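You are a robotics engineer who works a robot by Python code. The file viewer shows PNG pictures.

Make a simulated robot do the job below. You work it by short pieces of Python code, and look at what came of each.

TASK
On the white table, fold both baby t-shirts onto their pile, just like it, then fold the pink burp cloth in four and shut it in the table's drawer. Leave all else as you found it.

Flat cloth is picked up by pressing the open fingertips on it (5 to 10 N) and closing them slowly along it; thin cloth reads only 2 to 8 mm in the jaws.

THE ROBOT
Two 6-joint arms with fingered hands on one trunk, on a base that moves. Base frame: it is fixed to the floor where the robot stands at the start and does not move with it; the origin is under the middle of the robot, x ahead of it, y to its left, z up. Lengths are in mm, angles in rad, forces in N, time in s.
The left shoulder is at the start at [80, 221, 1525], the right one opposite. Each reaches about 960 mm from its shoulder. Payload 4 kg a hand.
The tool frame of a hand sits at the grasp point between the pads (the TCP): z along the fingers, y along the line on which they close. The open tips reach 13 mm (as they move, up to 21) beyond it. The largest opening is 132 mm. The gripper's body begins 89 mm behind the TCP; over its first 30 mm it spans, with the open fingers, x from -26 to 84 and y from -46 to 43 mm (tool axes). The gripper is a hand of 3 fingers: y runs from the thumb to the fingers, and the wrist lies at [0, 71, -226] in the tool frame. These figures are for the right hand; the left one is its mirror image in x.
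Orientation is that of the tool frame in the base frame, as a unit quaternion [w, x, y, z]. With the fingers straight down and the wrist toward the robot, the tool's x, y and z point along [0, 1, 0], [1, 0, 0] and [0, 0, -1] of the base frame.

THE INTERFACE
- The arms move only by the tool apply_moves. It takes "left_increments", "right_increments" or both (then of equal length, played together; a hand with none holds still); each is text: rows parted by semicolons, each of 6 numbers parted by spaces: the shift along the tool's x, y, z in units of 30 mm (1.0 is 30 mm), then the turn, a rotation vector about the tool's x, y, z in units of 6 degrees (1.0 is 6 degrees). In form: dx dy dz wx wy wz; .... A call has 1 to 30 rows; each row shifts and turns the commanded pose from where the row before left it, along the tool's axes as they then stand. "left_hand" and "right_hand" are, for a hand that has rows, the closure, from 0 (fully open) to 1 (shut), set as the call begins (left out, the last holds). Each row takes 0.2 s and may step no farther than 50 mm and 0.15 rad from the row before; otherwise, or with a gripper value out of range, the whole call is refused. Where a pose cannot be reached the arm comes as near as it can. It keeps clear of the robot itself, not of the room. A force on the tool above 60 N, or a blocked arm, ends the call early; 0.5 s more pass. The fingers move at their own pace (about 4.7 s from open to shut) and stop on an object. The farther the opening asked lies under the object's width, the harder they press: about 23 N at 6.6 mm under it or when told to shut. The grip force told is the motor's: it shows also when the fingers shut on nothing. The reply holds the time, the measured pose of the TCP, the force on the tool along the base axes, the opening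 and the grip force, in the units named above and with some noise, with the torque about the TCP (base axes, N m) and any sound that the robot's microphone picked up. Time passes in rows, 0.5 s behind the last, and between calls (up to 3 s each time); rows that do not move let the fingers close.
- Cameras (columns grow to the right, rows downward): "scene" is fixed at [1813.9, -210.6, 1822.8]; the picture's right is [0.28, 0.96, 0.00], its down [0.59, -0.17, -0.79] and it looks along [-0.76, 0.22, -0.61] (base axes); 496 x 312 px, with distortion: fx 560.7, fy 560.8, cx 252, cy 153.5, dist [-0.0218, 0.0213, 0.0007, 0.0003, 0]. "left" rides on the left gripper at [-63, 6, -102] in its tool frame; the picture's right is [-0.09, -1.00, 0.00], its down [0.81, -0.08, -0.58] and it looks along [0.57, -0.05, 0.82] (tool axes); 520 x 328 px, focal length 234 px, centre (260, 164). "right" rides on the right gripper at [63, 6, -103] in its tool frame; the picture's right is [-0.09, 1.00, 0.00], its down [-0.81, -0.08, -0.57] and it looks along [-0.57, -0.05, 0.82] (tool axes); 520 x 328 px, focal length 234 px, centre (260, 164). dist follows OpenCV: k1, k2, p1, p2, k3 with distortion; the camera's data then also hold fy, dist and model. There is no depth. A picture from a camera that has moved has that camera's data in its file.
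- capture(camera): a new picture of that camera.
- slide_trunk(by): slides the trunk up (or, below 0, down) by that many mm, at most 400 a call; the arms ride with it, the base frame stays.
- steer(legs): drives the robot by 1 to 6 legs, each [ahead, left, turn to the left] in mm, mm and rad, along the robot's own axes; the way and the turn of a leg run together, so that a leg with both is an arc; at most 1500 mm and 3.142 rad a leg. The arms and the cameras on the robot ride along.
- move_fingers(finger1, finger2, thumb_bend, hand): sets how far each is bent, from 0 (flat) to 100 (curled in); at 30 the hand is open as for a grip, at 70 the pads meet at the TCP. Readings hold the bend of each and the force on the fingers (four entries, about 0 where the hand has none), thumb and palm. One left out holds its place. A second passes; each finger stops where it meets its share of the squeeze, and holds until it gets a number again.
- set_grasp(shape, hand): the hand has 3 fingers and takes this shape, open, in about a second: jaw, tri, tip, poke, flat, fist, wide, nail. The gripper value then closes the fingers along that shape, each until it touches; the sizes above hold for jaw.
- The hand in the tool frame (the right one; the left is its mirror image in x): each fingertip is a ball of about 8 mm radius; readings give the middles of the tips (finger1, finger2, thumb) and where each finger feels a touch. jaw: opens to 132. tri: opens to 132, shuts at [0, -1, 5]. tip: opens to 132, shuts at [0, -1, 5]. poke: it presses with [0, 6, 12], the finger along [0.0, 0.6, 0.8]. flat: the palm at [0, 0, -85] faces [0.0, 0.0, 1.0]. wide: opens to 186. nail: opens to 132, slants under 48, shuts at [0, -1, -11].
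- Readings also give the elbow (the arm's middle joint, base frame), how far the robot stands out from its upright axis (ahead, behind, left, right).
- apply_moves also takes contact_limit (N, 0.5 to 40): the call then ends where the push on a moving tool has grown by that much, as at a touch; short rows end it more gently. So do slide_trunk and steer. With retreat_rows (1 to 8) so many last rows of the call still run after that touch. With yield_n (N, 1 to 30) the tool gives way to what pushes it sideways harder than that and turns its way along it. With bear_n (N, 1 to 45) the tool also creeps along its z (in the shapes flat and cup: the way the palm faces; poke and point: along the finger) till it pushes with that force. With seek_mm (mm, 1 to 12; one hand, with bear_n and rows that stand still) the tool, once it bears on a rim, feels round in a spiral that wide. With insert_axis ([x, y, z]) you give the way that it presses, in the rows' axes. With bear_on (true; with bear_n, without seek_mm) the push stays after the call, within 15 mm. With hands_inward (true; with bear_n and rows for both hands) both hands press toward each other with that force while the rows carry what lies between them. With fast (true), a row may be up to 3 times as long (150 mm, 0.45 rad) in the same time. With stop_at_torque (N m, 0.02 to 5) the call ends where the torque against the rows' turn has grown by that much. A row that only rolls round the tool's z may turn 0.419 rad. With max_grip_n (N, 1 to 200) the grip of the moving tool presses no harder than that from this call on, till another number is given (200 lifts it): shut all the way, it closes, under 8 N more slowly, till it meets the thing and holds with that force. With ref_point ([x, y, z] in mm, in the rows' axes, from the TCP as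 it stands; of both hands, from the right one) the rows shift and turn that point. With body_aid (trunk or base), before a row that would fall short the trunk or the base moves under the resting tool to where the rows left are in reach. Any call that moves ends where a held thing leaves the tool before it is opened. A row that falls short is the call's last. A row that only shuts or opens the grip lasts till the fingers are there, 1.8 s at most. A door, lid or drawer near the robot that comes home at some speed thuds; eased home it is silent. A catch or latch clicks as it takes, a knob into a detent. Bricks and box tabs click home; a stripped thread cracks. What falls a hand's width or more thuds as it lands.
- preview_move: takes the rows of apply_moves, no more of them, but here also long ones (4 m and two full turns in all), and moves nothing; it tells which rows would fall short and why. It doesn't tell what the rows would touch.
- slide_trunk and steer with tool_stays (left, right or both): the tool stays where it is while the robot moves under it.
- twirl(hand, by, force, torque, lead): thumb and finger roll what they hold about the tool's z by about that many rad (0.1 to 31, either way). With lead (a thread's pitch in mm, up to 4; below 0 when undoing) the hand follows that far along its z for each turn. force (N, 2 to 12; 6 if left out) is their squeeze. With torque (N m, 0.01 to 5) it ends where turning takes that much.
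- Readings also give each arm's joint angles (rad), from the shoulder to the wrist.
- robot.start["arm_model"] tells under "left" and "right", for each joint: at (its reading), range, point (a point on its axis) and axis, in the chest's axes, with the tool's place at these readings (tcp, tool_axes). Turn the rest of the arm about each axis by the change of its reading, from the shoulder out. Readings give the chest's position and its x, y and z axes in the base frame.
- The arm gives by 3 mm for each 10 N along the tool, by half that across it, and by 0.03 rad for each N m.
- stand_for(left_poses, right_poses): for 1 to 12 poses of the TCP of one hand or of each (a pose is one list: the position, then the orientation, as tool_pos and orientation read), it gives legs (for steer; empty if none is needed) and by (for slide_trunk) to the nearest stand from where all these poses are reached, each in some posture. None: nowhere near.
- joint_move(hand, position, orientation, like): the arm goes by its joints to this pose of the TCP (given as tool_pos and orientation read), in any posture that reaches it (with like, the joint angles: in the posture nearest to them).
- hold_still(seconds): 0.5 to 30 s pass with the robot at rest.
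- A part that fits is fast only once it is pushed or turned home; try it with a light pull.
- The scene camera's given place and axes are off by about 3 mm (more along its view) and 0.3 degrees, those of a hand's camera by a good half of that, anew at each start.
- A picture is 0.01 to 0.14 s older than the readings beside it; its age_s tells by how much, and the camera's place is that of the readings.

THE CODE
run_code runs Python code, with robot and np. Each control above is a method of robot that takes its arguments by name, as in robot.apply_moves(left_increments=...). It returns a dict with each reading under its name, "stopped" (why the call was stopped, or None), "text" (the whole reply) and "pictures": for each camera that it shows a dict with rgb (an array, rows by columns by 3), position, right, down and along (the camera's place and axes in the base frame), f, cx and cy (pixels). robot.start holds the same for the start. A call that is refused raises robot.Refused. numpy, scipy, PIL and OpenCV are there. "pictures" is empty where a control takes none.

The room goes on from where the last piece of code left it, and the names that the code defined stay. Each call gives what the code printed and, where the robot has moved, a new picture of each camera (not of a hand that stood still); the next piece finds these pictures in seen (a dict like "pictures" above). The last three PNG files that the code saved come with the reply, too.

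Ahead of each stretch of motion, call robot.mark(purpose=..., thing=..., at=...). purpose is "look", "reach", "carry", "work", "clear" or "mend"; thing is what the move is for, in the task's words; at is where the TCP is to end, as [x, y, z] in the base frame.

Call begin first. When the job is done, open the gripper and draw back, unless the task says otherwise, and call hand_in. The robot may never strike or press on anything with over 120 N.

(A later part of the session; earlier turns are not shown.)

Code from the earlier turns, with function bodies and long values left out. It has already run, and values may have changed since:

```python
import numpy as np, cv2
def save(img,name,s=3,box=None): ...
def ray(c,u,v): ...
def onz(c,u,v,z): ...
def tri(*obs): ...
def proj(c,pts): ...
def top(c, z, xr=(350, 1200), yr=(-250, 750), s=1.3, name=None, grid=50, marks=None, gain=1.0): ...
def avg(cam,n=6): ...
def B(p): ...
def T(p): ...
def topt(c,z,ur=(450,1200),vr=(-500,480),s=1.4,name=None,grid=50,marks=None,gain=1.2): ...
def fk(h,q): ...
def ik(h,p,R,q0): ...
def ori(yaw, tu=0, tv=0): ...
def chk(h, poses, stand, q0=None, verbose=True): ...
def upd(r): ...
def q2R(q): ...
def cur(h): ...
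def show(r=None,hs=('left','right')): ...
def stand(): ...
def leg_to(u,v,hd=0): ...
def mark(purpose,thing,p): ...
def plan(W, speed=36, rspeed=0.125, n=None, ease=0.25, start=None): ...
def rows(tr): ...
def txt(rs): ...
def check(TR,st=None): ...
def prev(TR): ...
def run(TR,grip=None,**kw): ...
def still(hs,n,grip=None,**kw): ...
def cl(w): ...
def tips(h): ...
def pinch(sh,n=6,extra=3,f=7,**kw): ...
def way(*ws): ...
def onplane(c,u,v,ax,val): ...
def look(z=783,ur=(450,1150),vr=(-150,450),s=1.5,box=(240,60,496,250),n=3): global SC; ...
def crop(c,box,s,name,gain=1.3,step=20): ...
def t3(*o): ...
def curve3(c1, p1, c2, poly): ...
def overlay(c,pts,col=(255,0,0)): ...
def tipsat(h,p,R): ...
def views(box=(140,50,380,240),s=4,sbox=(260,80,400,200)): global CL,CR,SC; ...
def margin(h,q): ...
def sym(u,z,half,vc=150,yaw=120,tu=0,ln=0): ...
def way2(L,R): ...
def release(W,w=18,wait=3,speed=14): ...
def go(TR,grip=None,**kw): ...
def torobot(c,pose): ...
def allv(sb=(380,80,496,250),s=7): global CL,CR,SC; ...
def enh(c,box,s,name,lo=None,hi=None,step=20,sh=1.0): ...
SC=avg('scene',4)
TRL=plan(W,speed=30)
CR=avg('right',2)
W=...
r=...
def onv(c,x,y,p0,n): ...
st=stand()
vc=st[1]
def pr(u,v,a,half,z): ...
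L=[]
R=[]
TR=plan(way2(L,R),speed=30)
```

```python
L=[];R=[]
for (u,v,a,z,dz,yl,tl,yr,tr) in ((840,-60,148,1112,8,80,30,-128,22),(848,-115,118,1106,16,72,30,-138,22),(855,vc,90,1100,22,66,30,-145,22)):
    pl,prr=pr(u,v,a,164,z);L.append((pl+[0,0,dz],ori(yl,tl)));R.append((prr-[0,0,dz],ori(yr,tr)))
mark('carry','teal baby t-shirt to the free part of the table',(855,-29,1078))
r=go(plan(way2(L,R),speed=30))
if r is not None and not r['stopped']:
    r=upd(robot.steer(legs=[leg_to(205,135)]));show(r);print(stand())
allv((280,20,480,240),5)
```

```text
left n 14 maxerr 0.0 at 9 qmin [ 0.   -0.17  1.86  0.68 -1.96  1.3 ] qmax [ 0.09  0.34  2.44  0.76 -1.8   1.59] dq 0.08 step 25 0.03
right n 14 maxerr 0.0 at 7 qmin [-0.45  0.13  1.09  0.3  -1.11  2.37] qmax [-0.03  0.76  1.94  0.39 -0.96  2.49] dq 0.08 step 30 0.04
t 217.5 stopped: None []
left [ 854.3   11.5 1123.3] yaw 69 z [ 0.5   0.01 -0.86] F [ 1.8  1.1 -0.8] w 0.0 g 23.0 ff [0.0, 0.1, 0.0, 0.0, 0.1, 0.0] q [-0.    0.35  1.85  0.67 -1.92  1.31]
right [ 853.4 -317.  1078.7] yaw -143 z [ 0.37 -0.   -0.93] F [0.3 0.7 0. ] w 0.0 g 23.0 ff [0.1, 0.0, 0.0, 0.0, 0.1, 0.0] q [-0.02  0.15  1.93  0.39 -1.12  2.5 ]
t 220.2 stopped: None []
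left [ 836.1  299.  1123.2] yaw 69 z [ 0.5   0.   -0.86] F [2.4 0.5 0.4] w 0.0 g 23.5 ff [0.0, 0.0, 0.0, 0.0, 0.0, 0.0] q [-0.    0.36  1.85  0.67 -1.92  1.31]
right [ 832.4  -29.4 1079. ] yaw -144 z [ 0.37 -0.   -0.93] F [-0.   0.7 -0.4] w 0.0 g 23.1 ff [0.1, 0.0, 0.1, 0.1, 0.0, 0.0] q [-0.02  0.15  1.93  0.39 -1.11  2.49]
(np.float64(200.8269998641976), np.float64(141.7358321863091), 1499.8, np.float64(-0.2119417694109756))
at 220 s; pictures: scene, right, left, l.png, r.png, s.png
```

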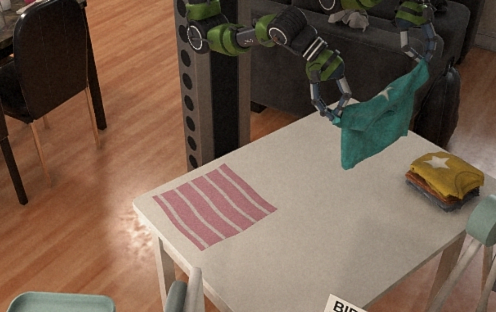

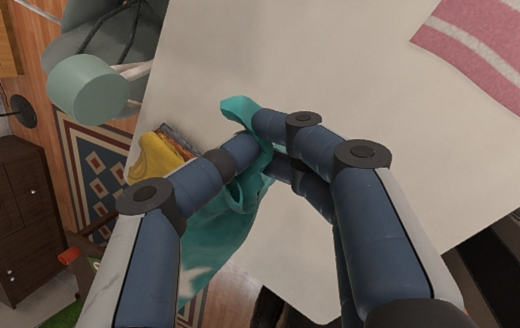

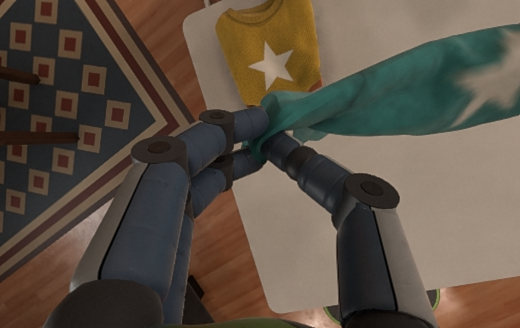

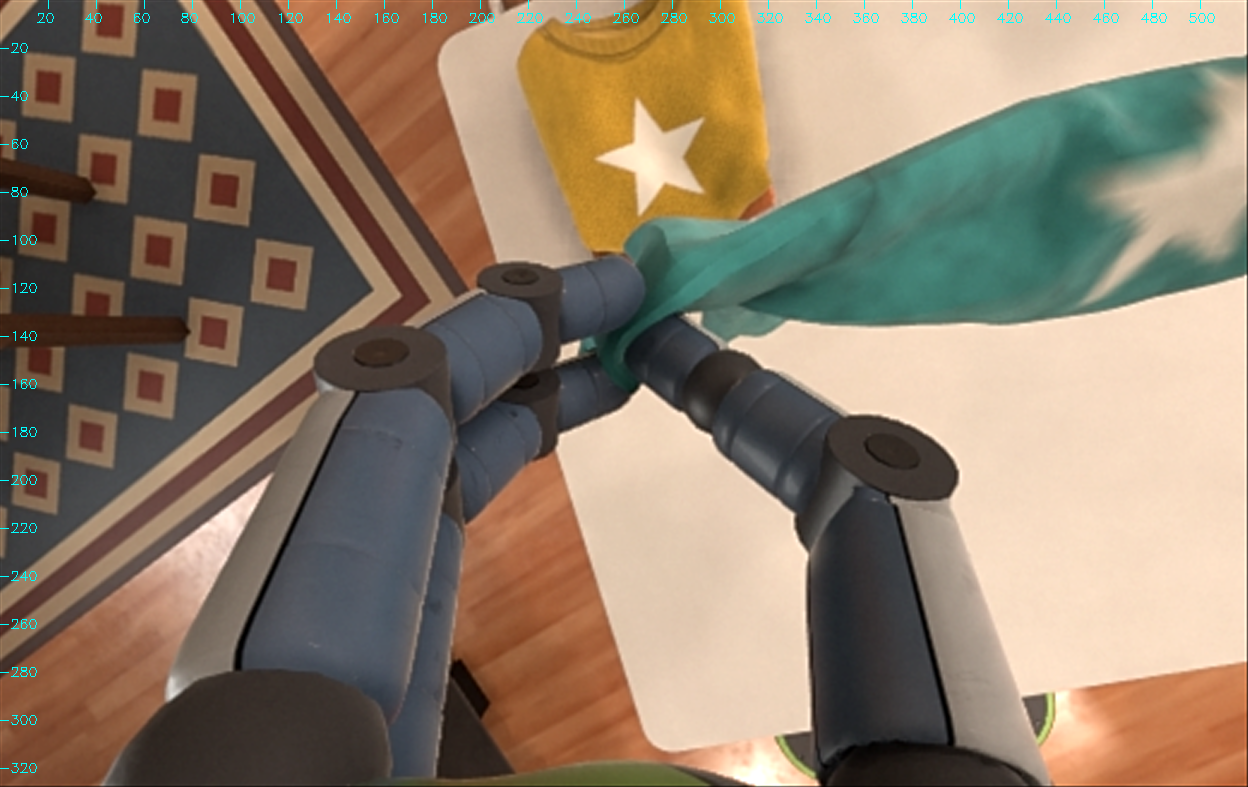

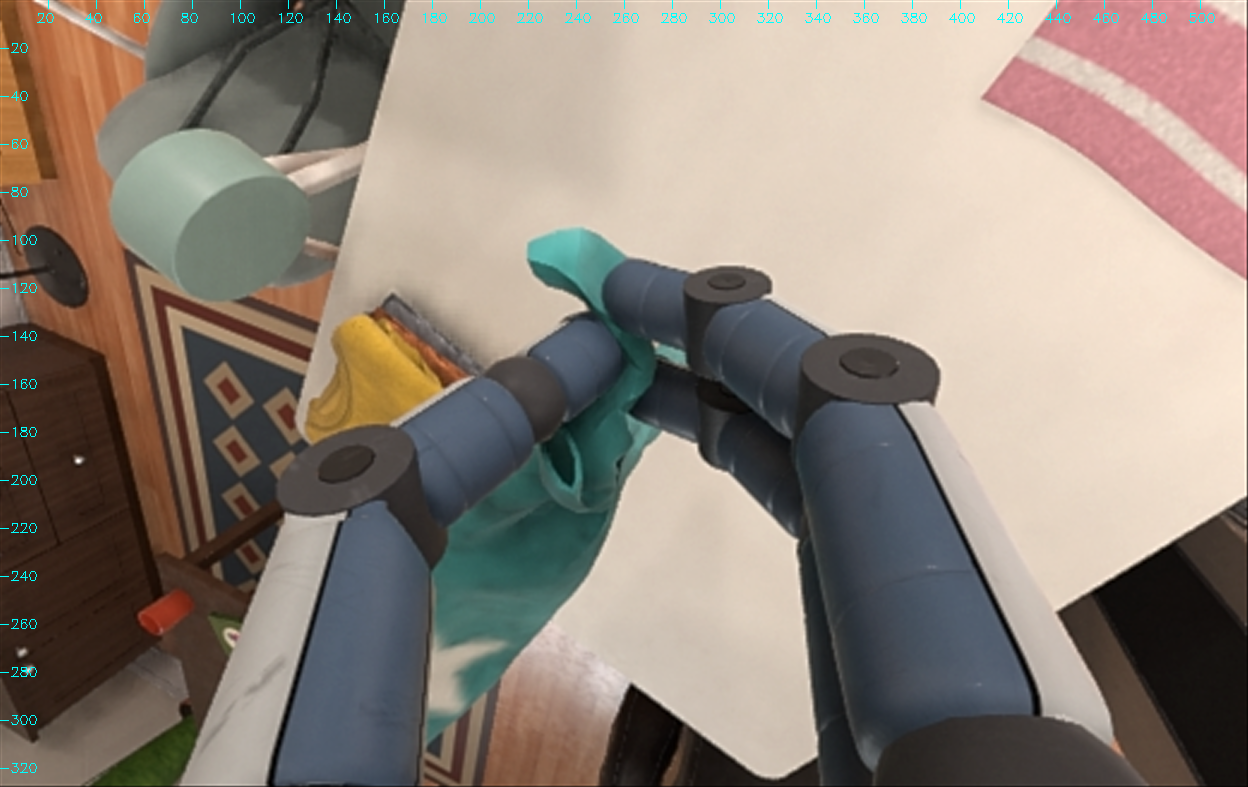

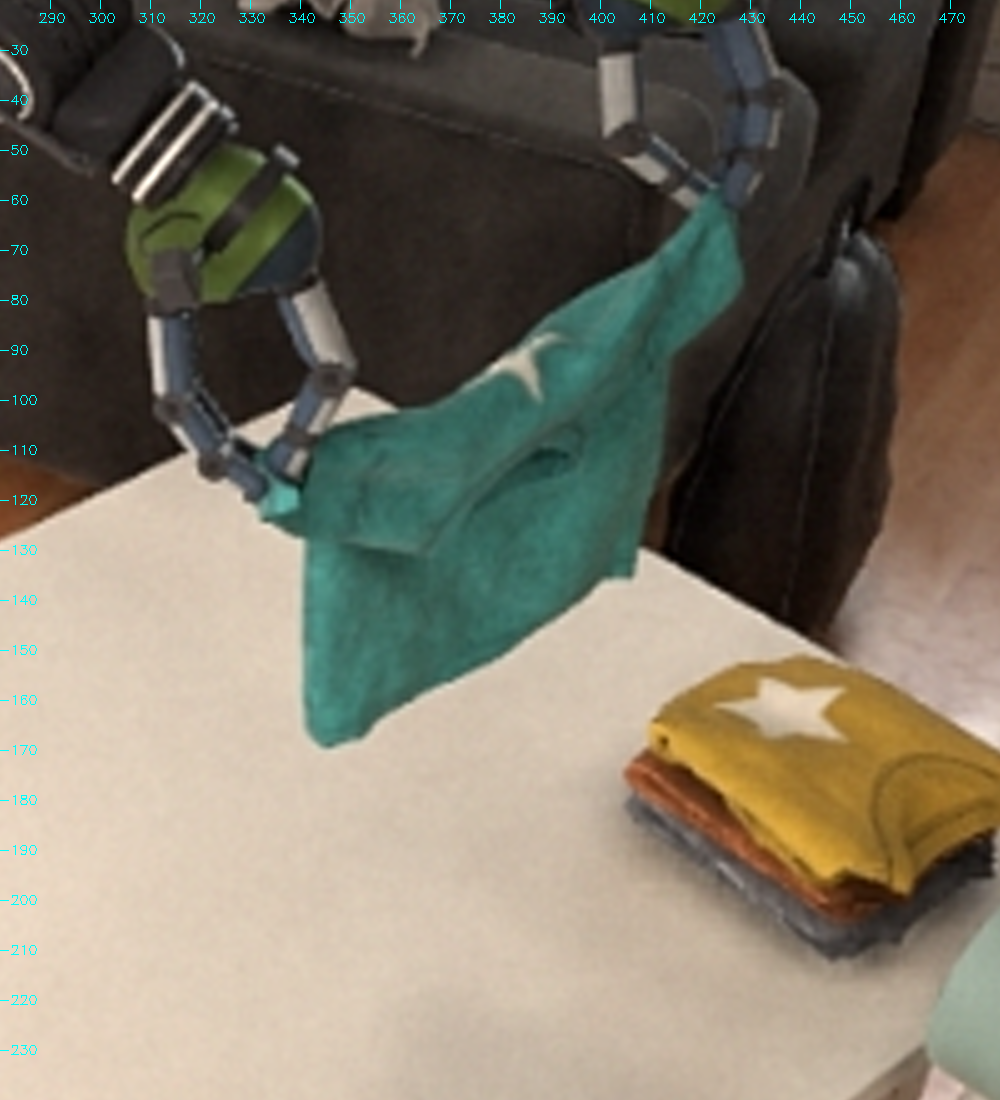

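```python
print([onv(SC,x,y,(835,0,0),(1,0,0)).round() for x,y in ((345,169),(406,135))])
L=[];R=[]
for (u,z,dz,du,yl,tl,tr) in ((835,1022,22,0,68,26,20),(803,987,19,5,68,20,15),(742,935,13,12,70,14,10),(672,868,6,19,72,8,5),(598,818,0,23,75,4,0)):
    L.append(((u-du,302,z+dz),ori(yl,tl)));R.append(((u+du,-28,z-dz),ori(-145,tr)))
mark('work','teal baby t-shirt: lay it face down',(621,-28,818))
r=go(plan(way2(L,R),speed=26))
allv((230,70,430,230),6);topt(SC,786,(480,950),(-150,420),2,'top.png',grid=50,gain=1.5)
```

```text
[array([835.,  37., 868.]), array([835., 292., 867.])]
left n 21 maxerr 0.0 at 7 qmin [ 0.01 -0.22  1.65  0.66 -1.92  1.22] qmax [ 0.03  0.35  1.86  0.68 -1.6   1.3 ] dq 0.05 step 28 0.05
right n 21 maxerr 0.0 at 0 qmin [-0.04 -0.25  1.68  0.38 -1.11  2.37] qmax [-0.03  0.14  1.93  0.47 -0.88  2.5 ] dq 0.05 step 21 0.04
t 225.3 stopped: None []
left [574.5 301.6 818.7] yaw 75 z [ 0.07  0.   -1.  ] F [ 1.1 -0.8  0.6] w 0.0 g 23.2 ff [0.0, 0.1, 0.0, 0.1, 0.0, 0.1] q [ 0.02 -0.2   1.65  0.66 -1.61  1.23]
right [621.4 -29.2 817.8] yaw -145 z [ 0.    0.01 -1.  ] F [ 0.4 -0.1 -0.2] w 0.0 g 23.1 ff [0.0, 0.0, 0.1, 0.0, 0.0, 0.1] q [-0.03 -0.24  1.68  0.48 -0.88  2.37]
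at 226 s; pictures: scene, right, left, r.png, s.png, top.png
```

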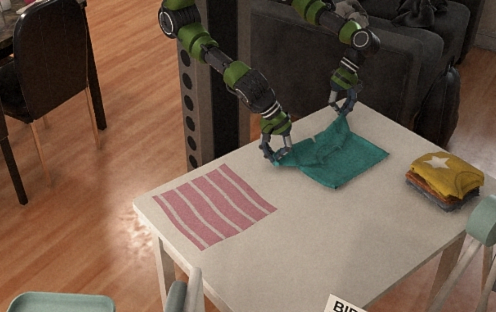

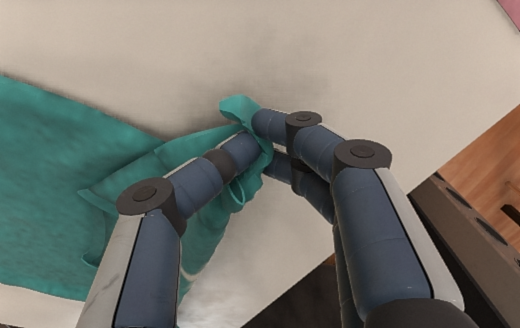

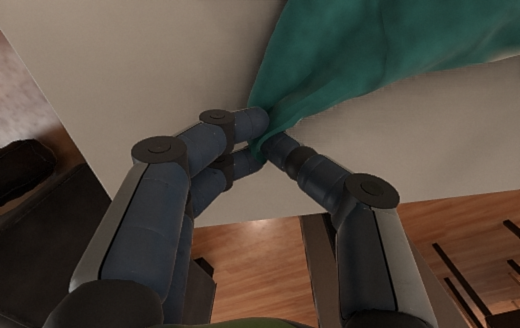

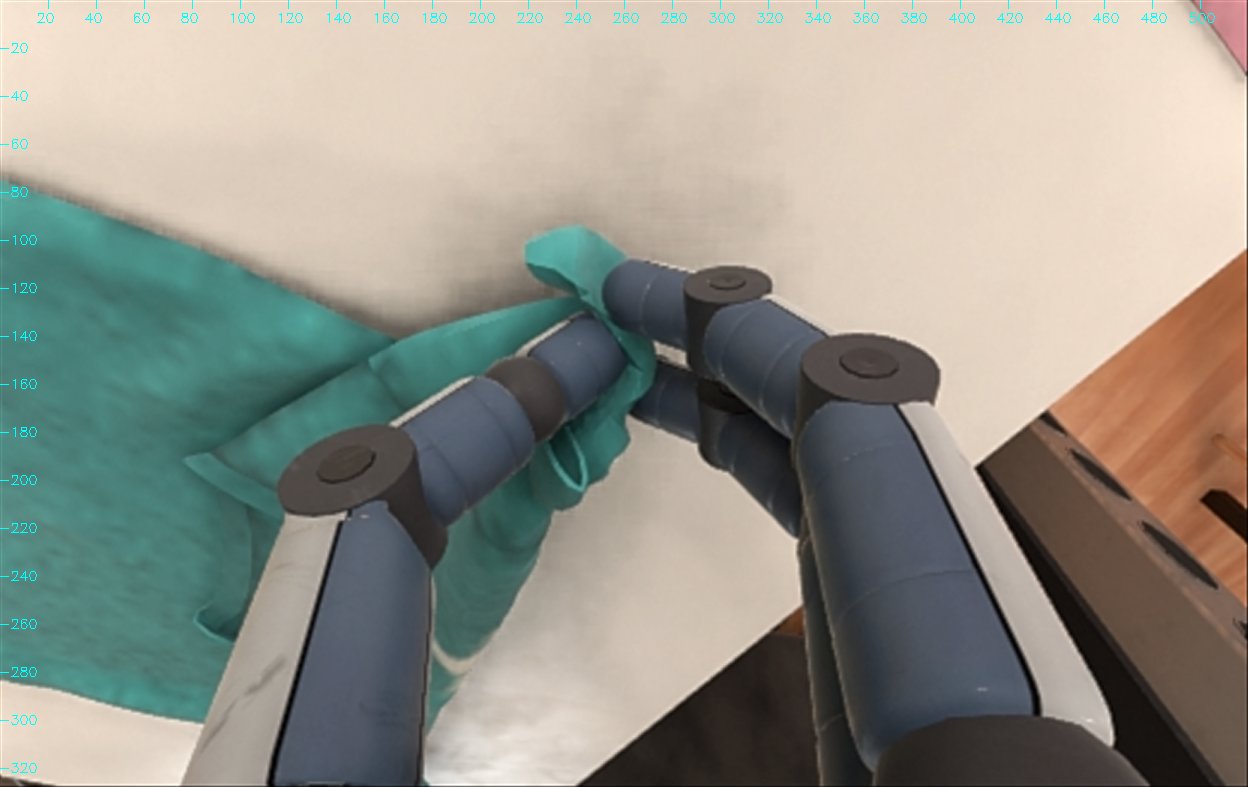

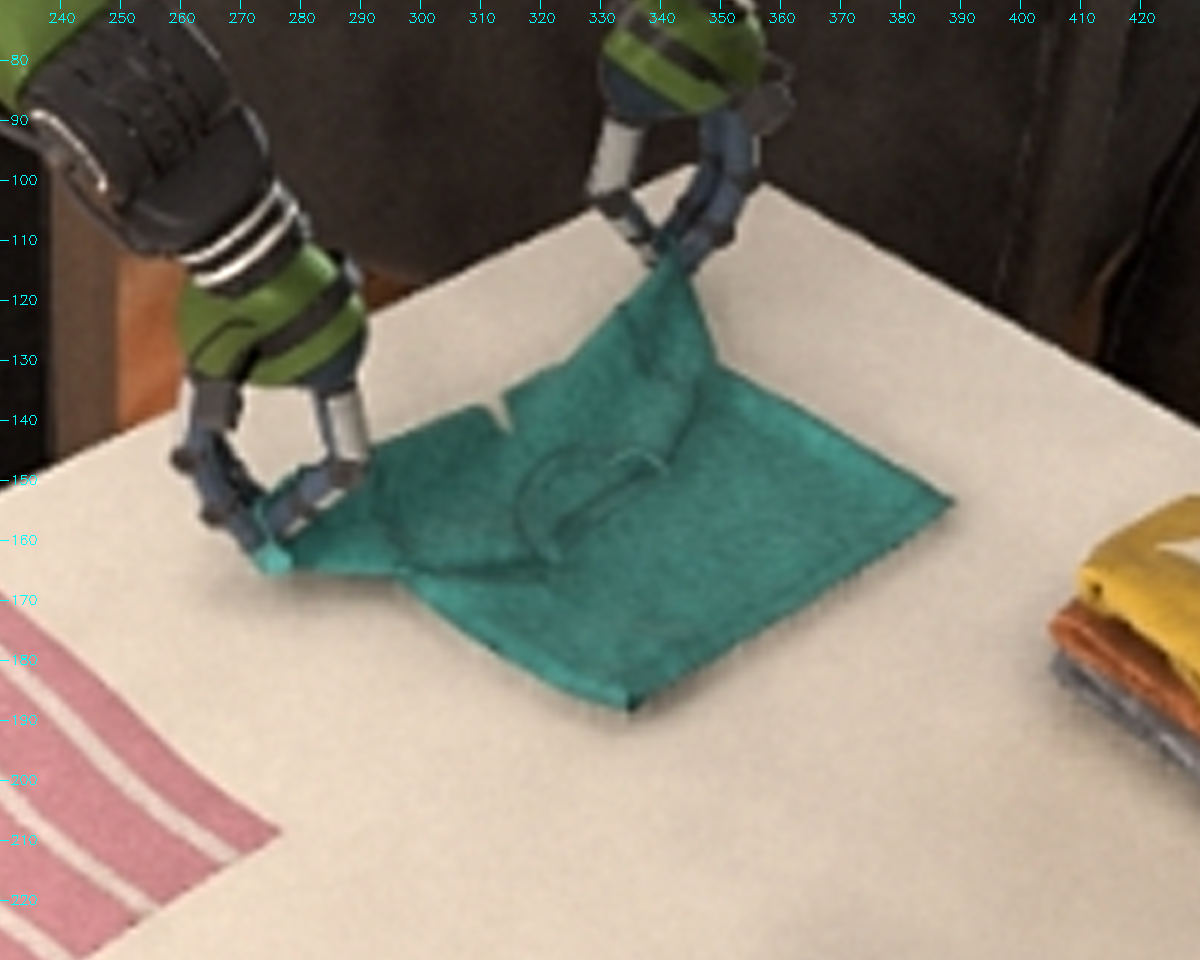

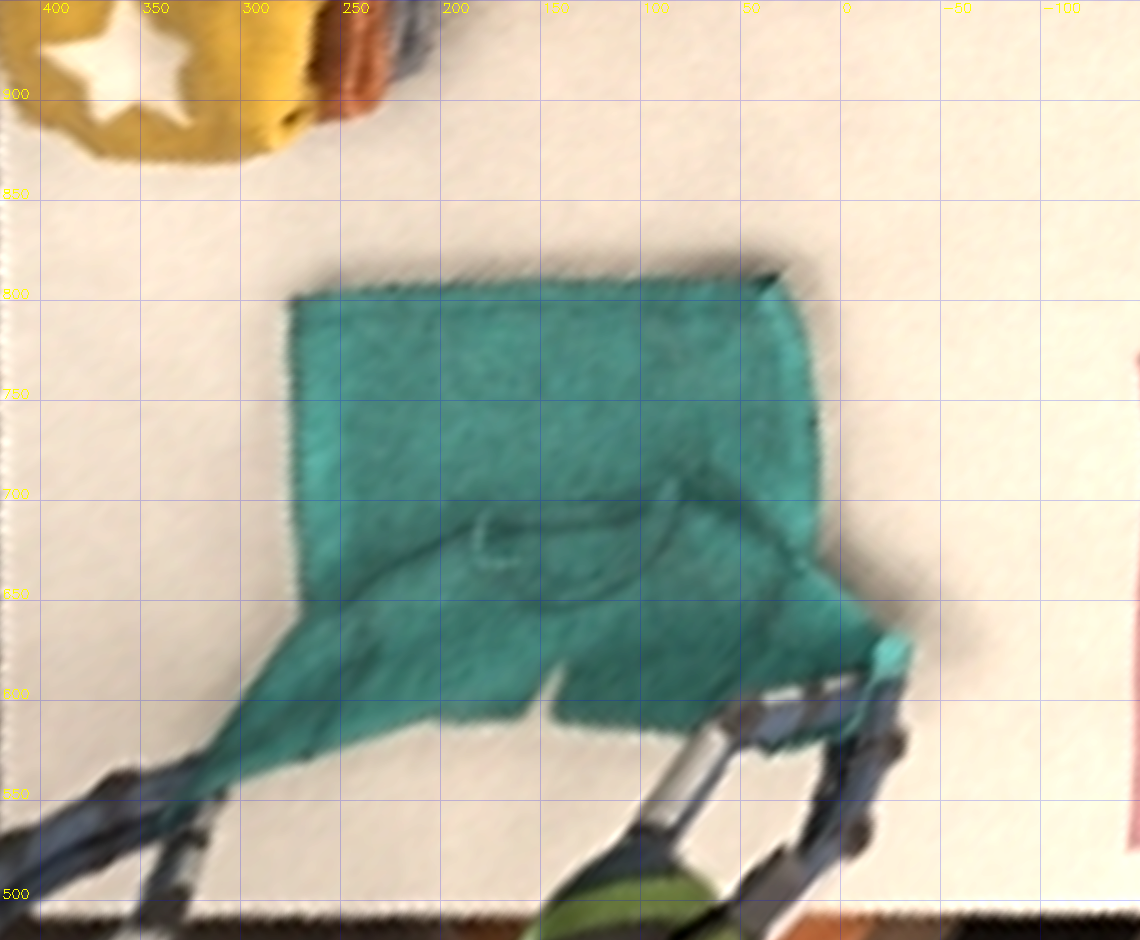

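```python
mark('reach','teal baby t-shirt: hem corners',(782,35,835))
W=way2([((578,312,835),ori(78,2)),((670,290,875),ori(100)),((778,252,835),ori(120))],
       [((619,-38,835),ori(-142)),((695,-5,875),ori(-130)),((786,38,835),ori(-120))])
release(W,w=30,wait=3,speed=26)
CL=avg('left',4);CR=avg('right',4);SC=avg('scene',4)
topt(CL,786,(720,860),(190,330),6,'l.png',grid=20,gain=2.2);topt(CR,786,(720,860),(-30,110),6,'r.png',grid=20,gain=1.6);crop(SC,(240,90,420,230),6,'s.png',step=10)
print(np.round(tips('left')),np.round(tips('right')))
```

```text
left n 15 maxerr 0.0 at 9 qmin [-0.1  -0.22  1.19  0.64 -1.66  1.23] qmax [ 0.07  0.24  1.72  0.7  -1.07  1.99] dq 0.12 step 30 0.09
right n 15 maxerr 0.0 at 9 qmin [-0.13 -0.26  1.15  0.48 -1.15  2.  ] qmax [ 0.    0.27  1.77  0.63 -0.88  2.36] dq 0.11 step 28 0.05
t 231.4 stopped: None []
left [777.1 252.  835.6] yaw 120 z [ 0. -0. -1.] F [ 0.3 -0.3 -0.9] w 30.4 g 0.0 ff [0.1, 0.1, 0.0, 0.0, 0.0, 0.1] q [-0.1   0.24  1.2   0.64 -1.08  1.98]
right [785.8  38.7 833.8] yaw -120 z [-0. -0. -1.] F [-0.2  0.2 -0.1] w 30.8 g 0.0 ff [0.0, 0.0, 0.0, 0.0, 0.0, 0.0] q [-0.12  0.28  1.15  0.63 -1.05  2.  ]
[[776. 279. 830.]
 [756. 266. 830.]
 [789. 231. 832.]] [[784.  13. 829.]
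 [764.  24. 829.]
 [798.  60. 830.]]
at 231 s; pictures: scene, right, left, l.png, r.png, s.png
```

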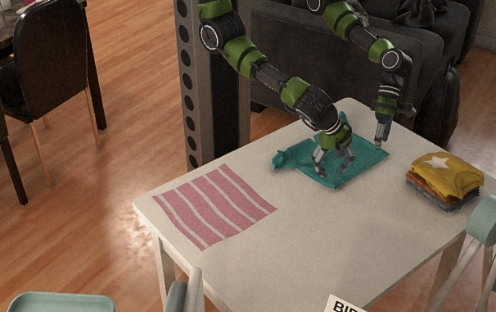

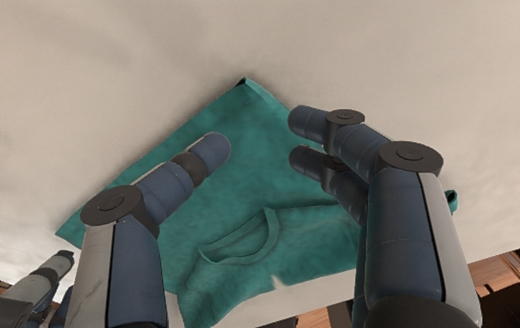

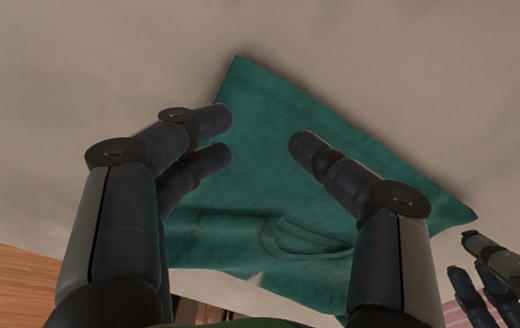

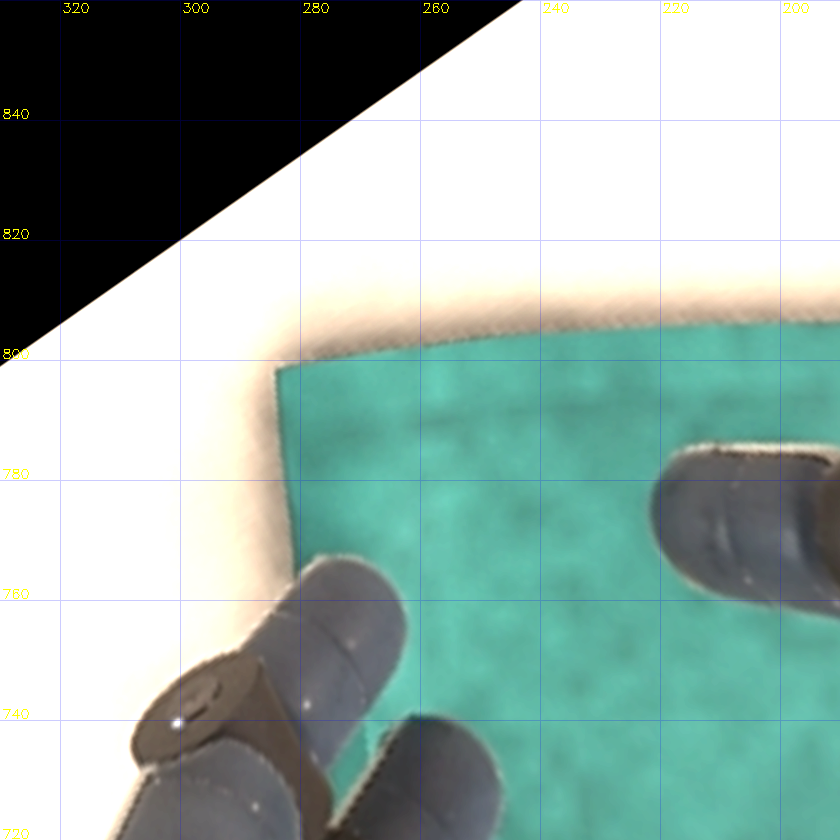

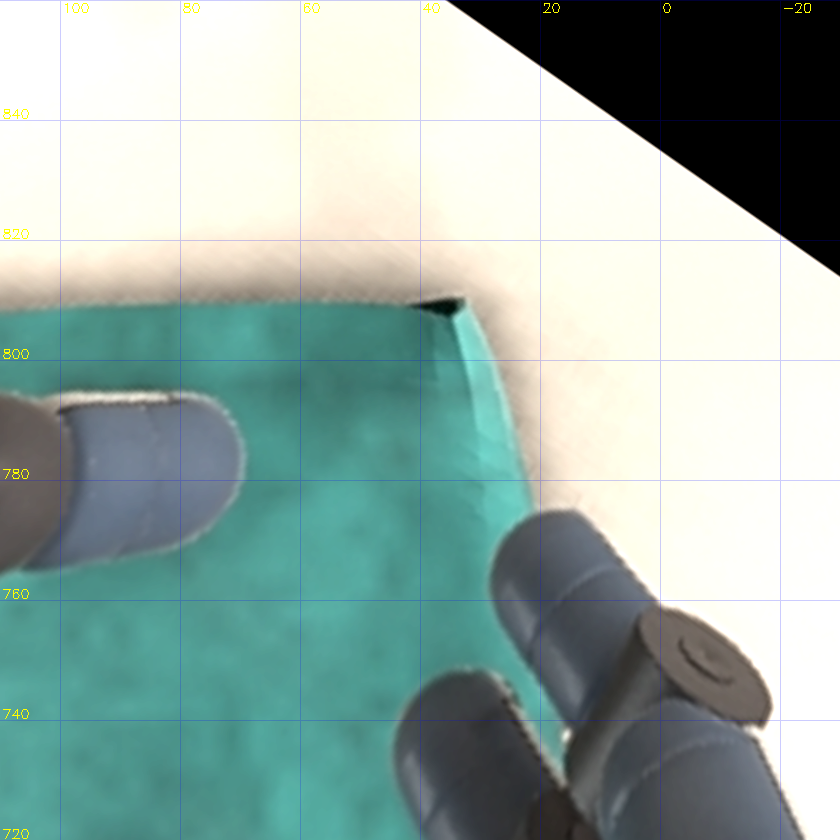

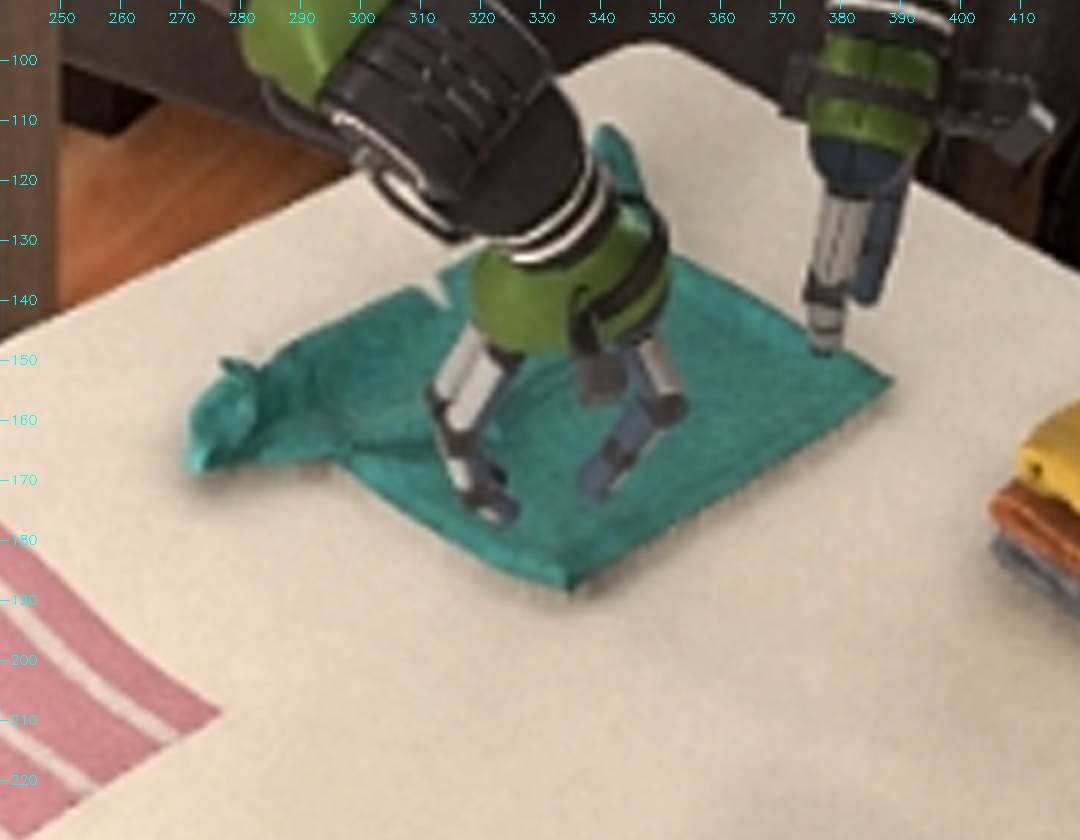

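```python
go(plan(way2([((779,261,799),ori(120))],[((785,37,799),ori(-120))]),speed=16))
still(['left','right'],3,bear_n=7)
pinch({'left':(6,-11,0),'right':(6,11,0)})
mark('work','teal baby t-shirt: hang it out by the hem',(590,52,1092))
W=way(sym(755,860,99,tu=8,ln=8),sym(690,955,99,tu=14,ln=22),sym(630,1040,98,tu=12,ln=38),sym(590,1092,98,tu=8,ln=50))
go(plan(W,speed=28))
allv((210,20,410,220),6)
```

```text
left n 3 maxerr 0.0 at 0 qmin [-0.1   0.23  1.03  0.64 -1.07  1.88] qmax [-0.08  0.28  1.2   0.69 -0.98  1.98] dq 0.07 step 15 0.00
right n 3 maxerr 0.0 at 2 qmin [-0.13  0.28  0.98  0.63 -1.05  1.9 ] qmax [-0.12  0.31  1.14  0.68 -0.95  2.  ] dq 0.06 step 14 0.00
t 232.6 stopped: None []
left [779.8 260.6 799. ] yaw 120 z [ 0.  0. -1.] F [-0.1 -0.4 -0.2] w 30.4 g 0.0 ff [0.1, 0.0, 0.0, 0.0, 0.1, 0.1] q [-0.09  0.28  1.03  0.68 -0.98  1.89]
right [785.7  36.7 799. ] yaw -120 z [ 0.01 -0.   -1.  ] F [-0.3  0.3  0.2] w 30.8 g 0.0 ff [0.0, 0.1, 0.1, 0.0, 0.0, 0.1] q [-0.12  0.3   1.    0.68 -0.95  1.9 ]
t 233.9 stopped: None []
left [780.  260.8 795.7] yaw 120 z [ 0.01  0.   -1.  ] F [-1.5 -0.1 10. ] w 30.4 g 0.2 ff [0.0, 0.1, 0.0, 0.1, 0.1, 0.0] q [-0.09  0.29  1.    0.69 -0.96  1.87]
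right [785.8  37.3 795.2] yaw -120 z [ 0.01  0.   -1.  ] F [-1.6  0.1  7.6] w 31.1 g 0.1 ff [0.1, 0.0, 0.0, 0.0, 0.0, 0.0] q [-0.12  0.32  0.96  0.7  -0.93  1.88]
t 236.1 stopped: None []
left [786.2 249.5 796. ] yaw 120 z [ 0.01  0.   -1.  ] F [ 0.3 -1.2  4.7] w 0.0 g 22.8 ff [0.1, 0.0, 0.1, 0.0, 0.0, 0.0] q [-0.11  0.31  0.97  0.69 -0.94  1.89]
right [793.2  48.3 795.4] yaw -120 z [ 0.01  0.   -1.  ] F [-0.1  0.4  4.4] w 0.0 g 22.5 ff [0.1, 0.1, 0.0, 0.1, 0.0, 0.0] q [-0.14  0.35  0.92  0.7  -0.92  1.89]
left n 16 maxerr 0.0 at 4 qmin [-0.11 -0.31  0.98  0.69 -1.56  1.86] qmax [ 0.38  0.3   2.14  1.55 -0.94  2.12] dq 0.13 step 28 0.08
right n 16 maxerr 0.0 at 0 qmin [-0.15 -0.32  0.92  0.7  -1.49  1.89] qmax [ 0.3   0.34  2.15  1.53 -0.91  2.12] dq 0.14 step 28 0.08
t 239.9 stopped: None []
left [ 590.4  248.1 1090.8] yaw 131 z [ 0.12 -0.76 -0.64] F [1.4 0.6 1.8] w 0.0 g 23.0 ff [0.1, 0.1, 0.0, 0.1, 0.0, 0.0] q [ 0.36 -0.3   2.13  1.54 -1.55  2.12]
right [ 589.8   51.7 1090.7] yaw -130 z [ 0.12  0.76 -0.64] F [-0.7 -3.8  1.3] w 0.0 g 23.0 ff [0.1, 0.0, 0.1, 0.0, 0.1, 0.1] q [ 0.3  -0.31  2.15  1.52 -1.49  2.12]
at 241 s; pictures: scene, right, left, l.png, r.png, s.png
```

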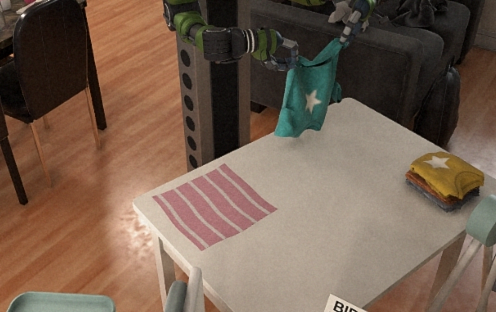

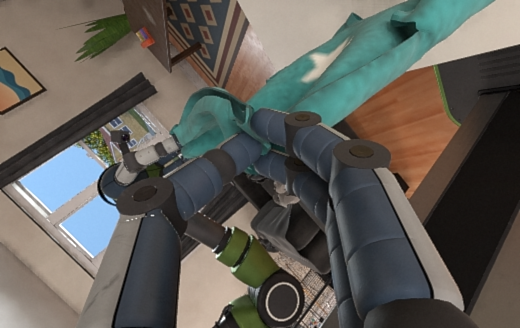

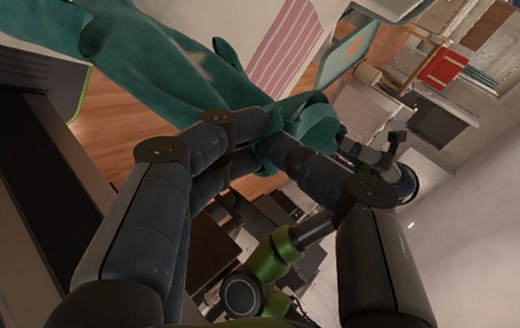

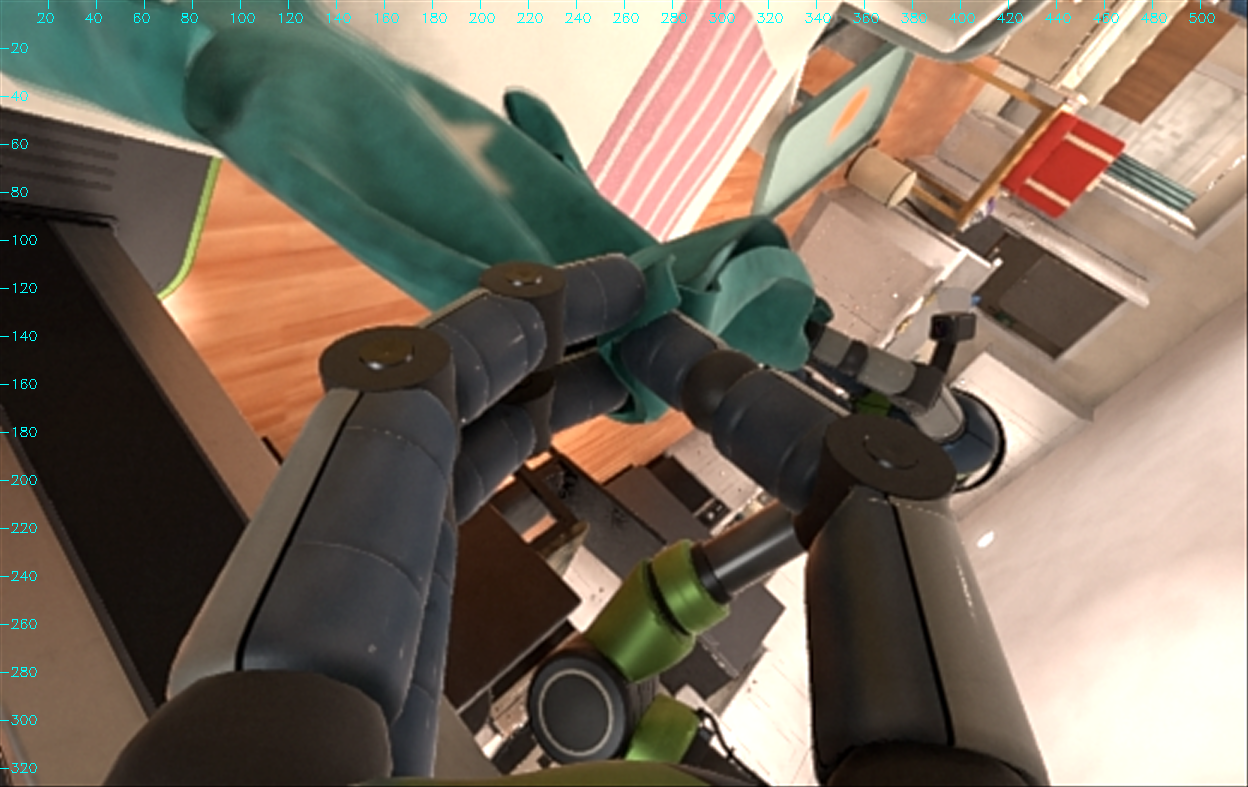

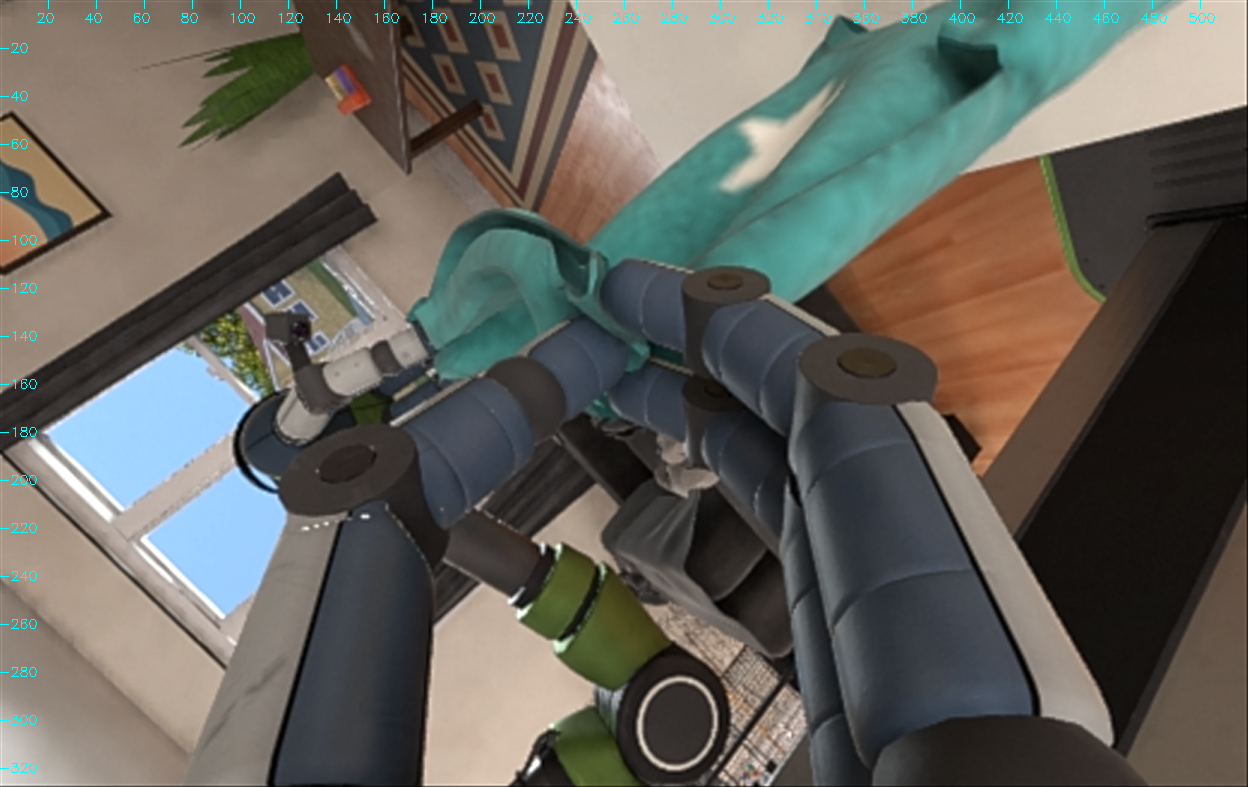

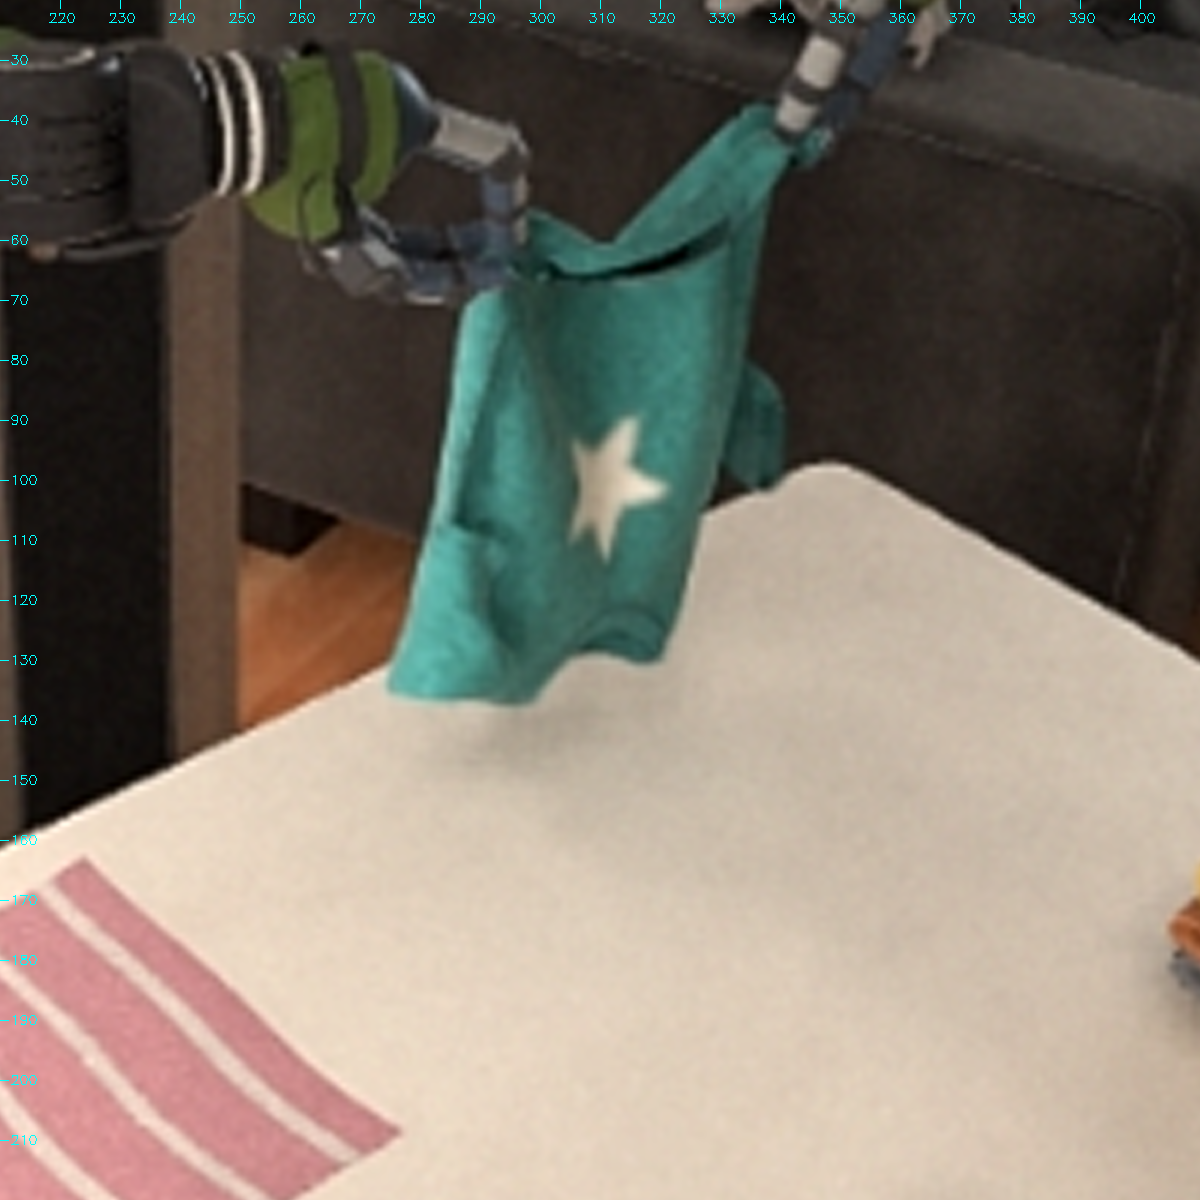

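```python
print('R neck',t3((CL,212,39),(SC,298,137)),'L neck',t3((CR,350,8),(SC,320,130)))
print('star',t3((CL,204,52),(CR,305,54),(SC,321,101)),t3((CL,212,80),(CR,301,79),(SC,315.5,89.5)))
print([T(onz(SC,x,y,784)).round() for x,y in ((298,137),(320,130),(275,135))])
print('R sleeve',t3((CR,392,15),(SC,286,107)),'L sleeve',t3((CL,85,45),(SC,335,81)))
```

```text
R neck (array([608.,  64., 841.]), [9.6, 9.6]) L neck (array([601., 179., 807.]), [3.0, 3.0])
star (array([599., 159., 931.]), [8.1, 5.7, 12.4]) (array([580., 155., 958.]), [5.2, 2.7, 7.5])
[array([563., 118., 784.]), array([579., 199., 784.]), array([510.,  68., 784.])]
R sleeve (array([592.,  46., 945.]), [9.3, 9.3]) L sleeve (array([565., 260., 937.]), [1.3, 1.3])
at 241 s; pictures: none, as the robot has not moved
```

```python
mark('work','teal baby t-shirt: lay it out flat, face down',(852,49,803))
TRa=plan(way(sym(538,1100,102,tu=4,ln=54)),speed=16)
st0={h:TRa[h][-1] for h in TRa}
TRb=plan(way(sym(558,1066,104,tu=6,ln=48),sym(630,997,104,tu=13,ln=34),sym(705,932,103,tu=16,ln=21),sym(787,865,102,tu=13,ln=9),sym(852,804,100,tu=6,ln=0)),speed=24,start=st0)
TR={h:TRa[h]+[TRa[h][-1]]+TRb[h][1:] for h in TRa}
go(TR)
allv((230,70,430,230),6);topt(SC,786,(480,950),(-150,420),2,'top.png',grid=50,gain=1.5)
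```

```text
left n 29 maxerr 0.0 at 27 qmin [-0.1  -0.4   0.72  0.78 -1.69  1.71] qmax [ 0.49  0.47  2.2   1.62 -0.81  2.17] dq 0.12 step 24 0.06
right n 29 maxerr 0.0 at 27 qmin [-0.14 -0.42  0.69  0.78 -1.62  1.74] qmax [ 0.4   0.49  2.21  1.6  -0.78  2.16] dq 0.12 step 24 0.06
t 248.0 stopped: None []
left [852.2 248.1 802.6] yaw 120 z [ 0.1  -0.   -0.99] F [-0.3 -0.4  0.3] w 0.0 g 23.1 ff [0.0, 0.0, 0.0, 0.1, 0.0, 0.0] q [-0.1   0.49  0.71  0.79 -0.81  1.71]
right [853.4  50.8 803.5] yaw -120 z [ 0.11  0.01 -0.99] F [0. 0. 0.] w 0.0 g 22.9 ff [0.0, 0.1, 0.0, 0.0, 0.0, 0.1] q [-0.13  0.49  0.7   0.79 -0.78  1.73]
at 248 s; pictures: scene, right, left, r.png, s.png, top.png
```

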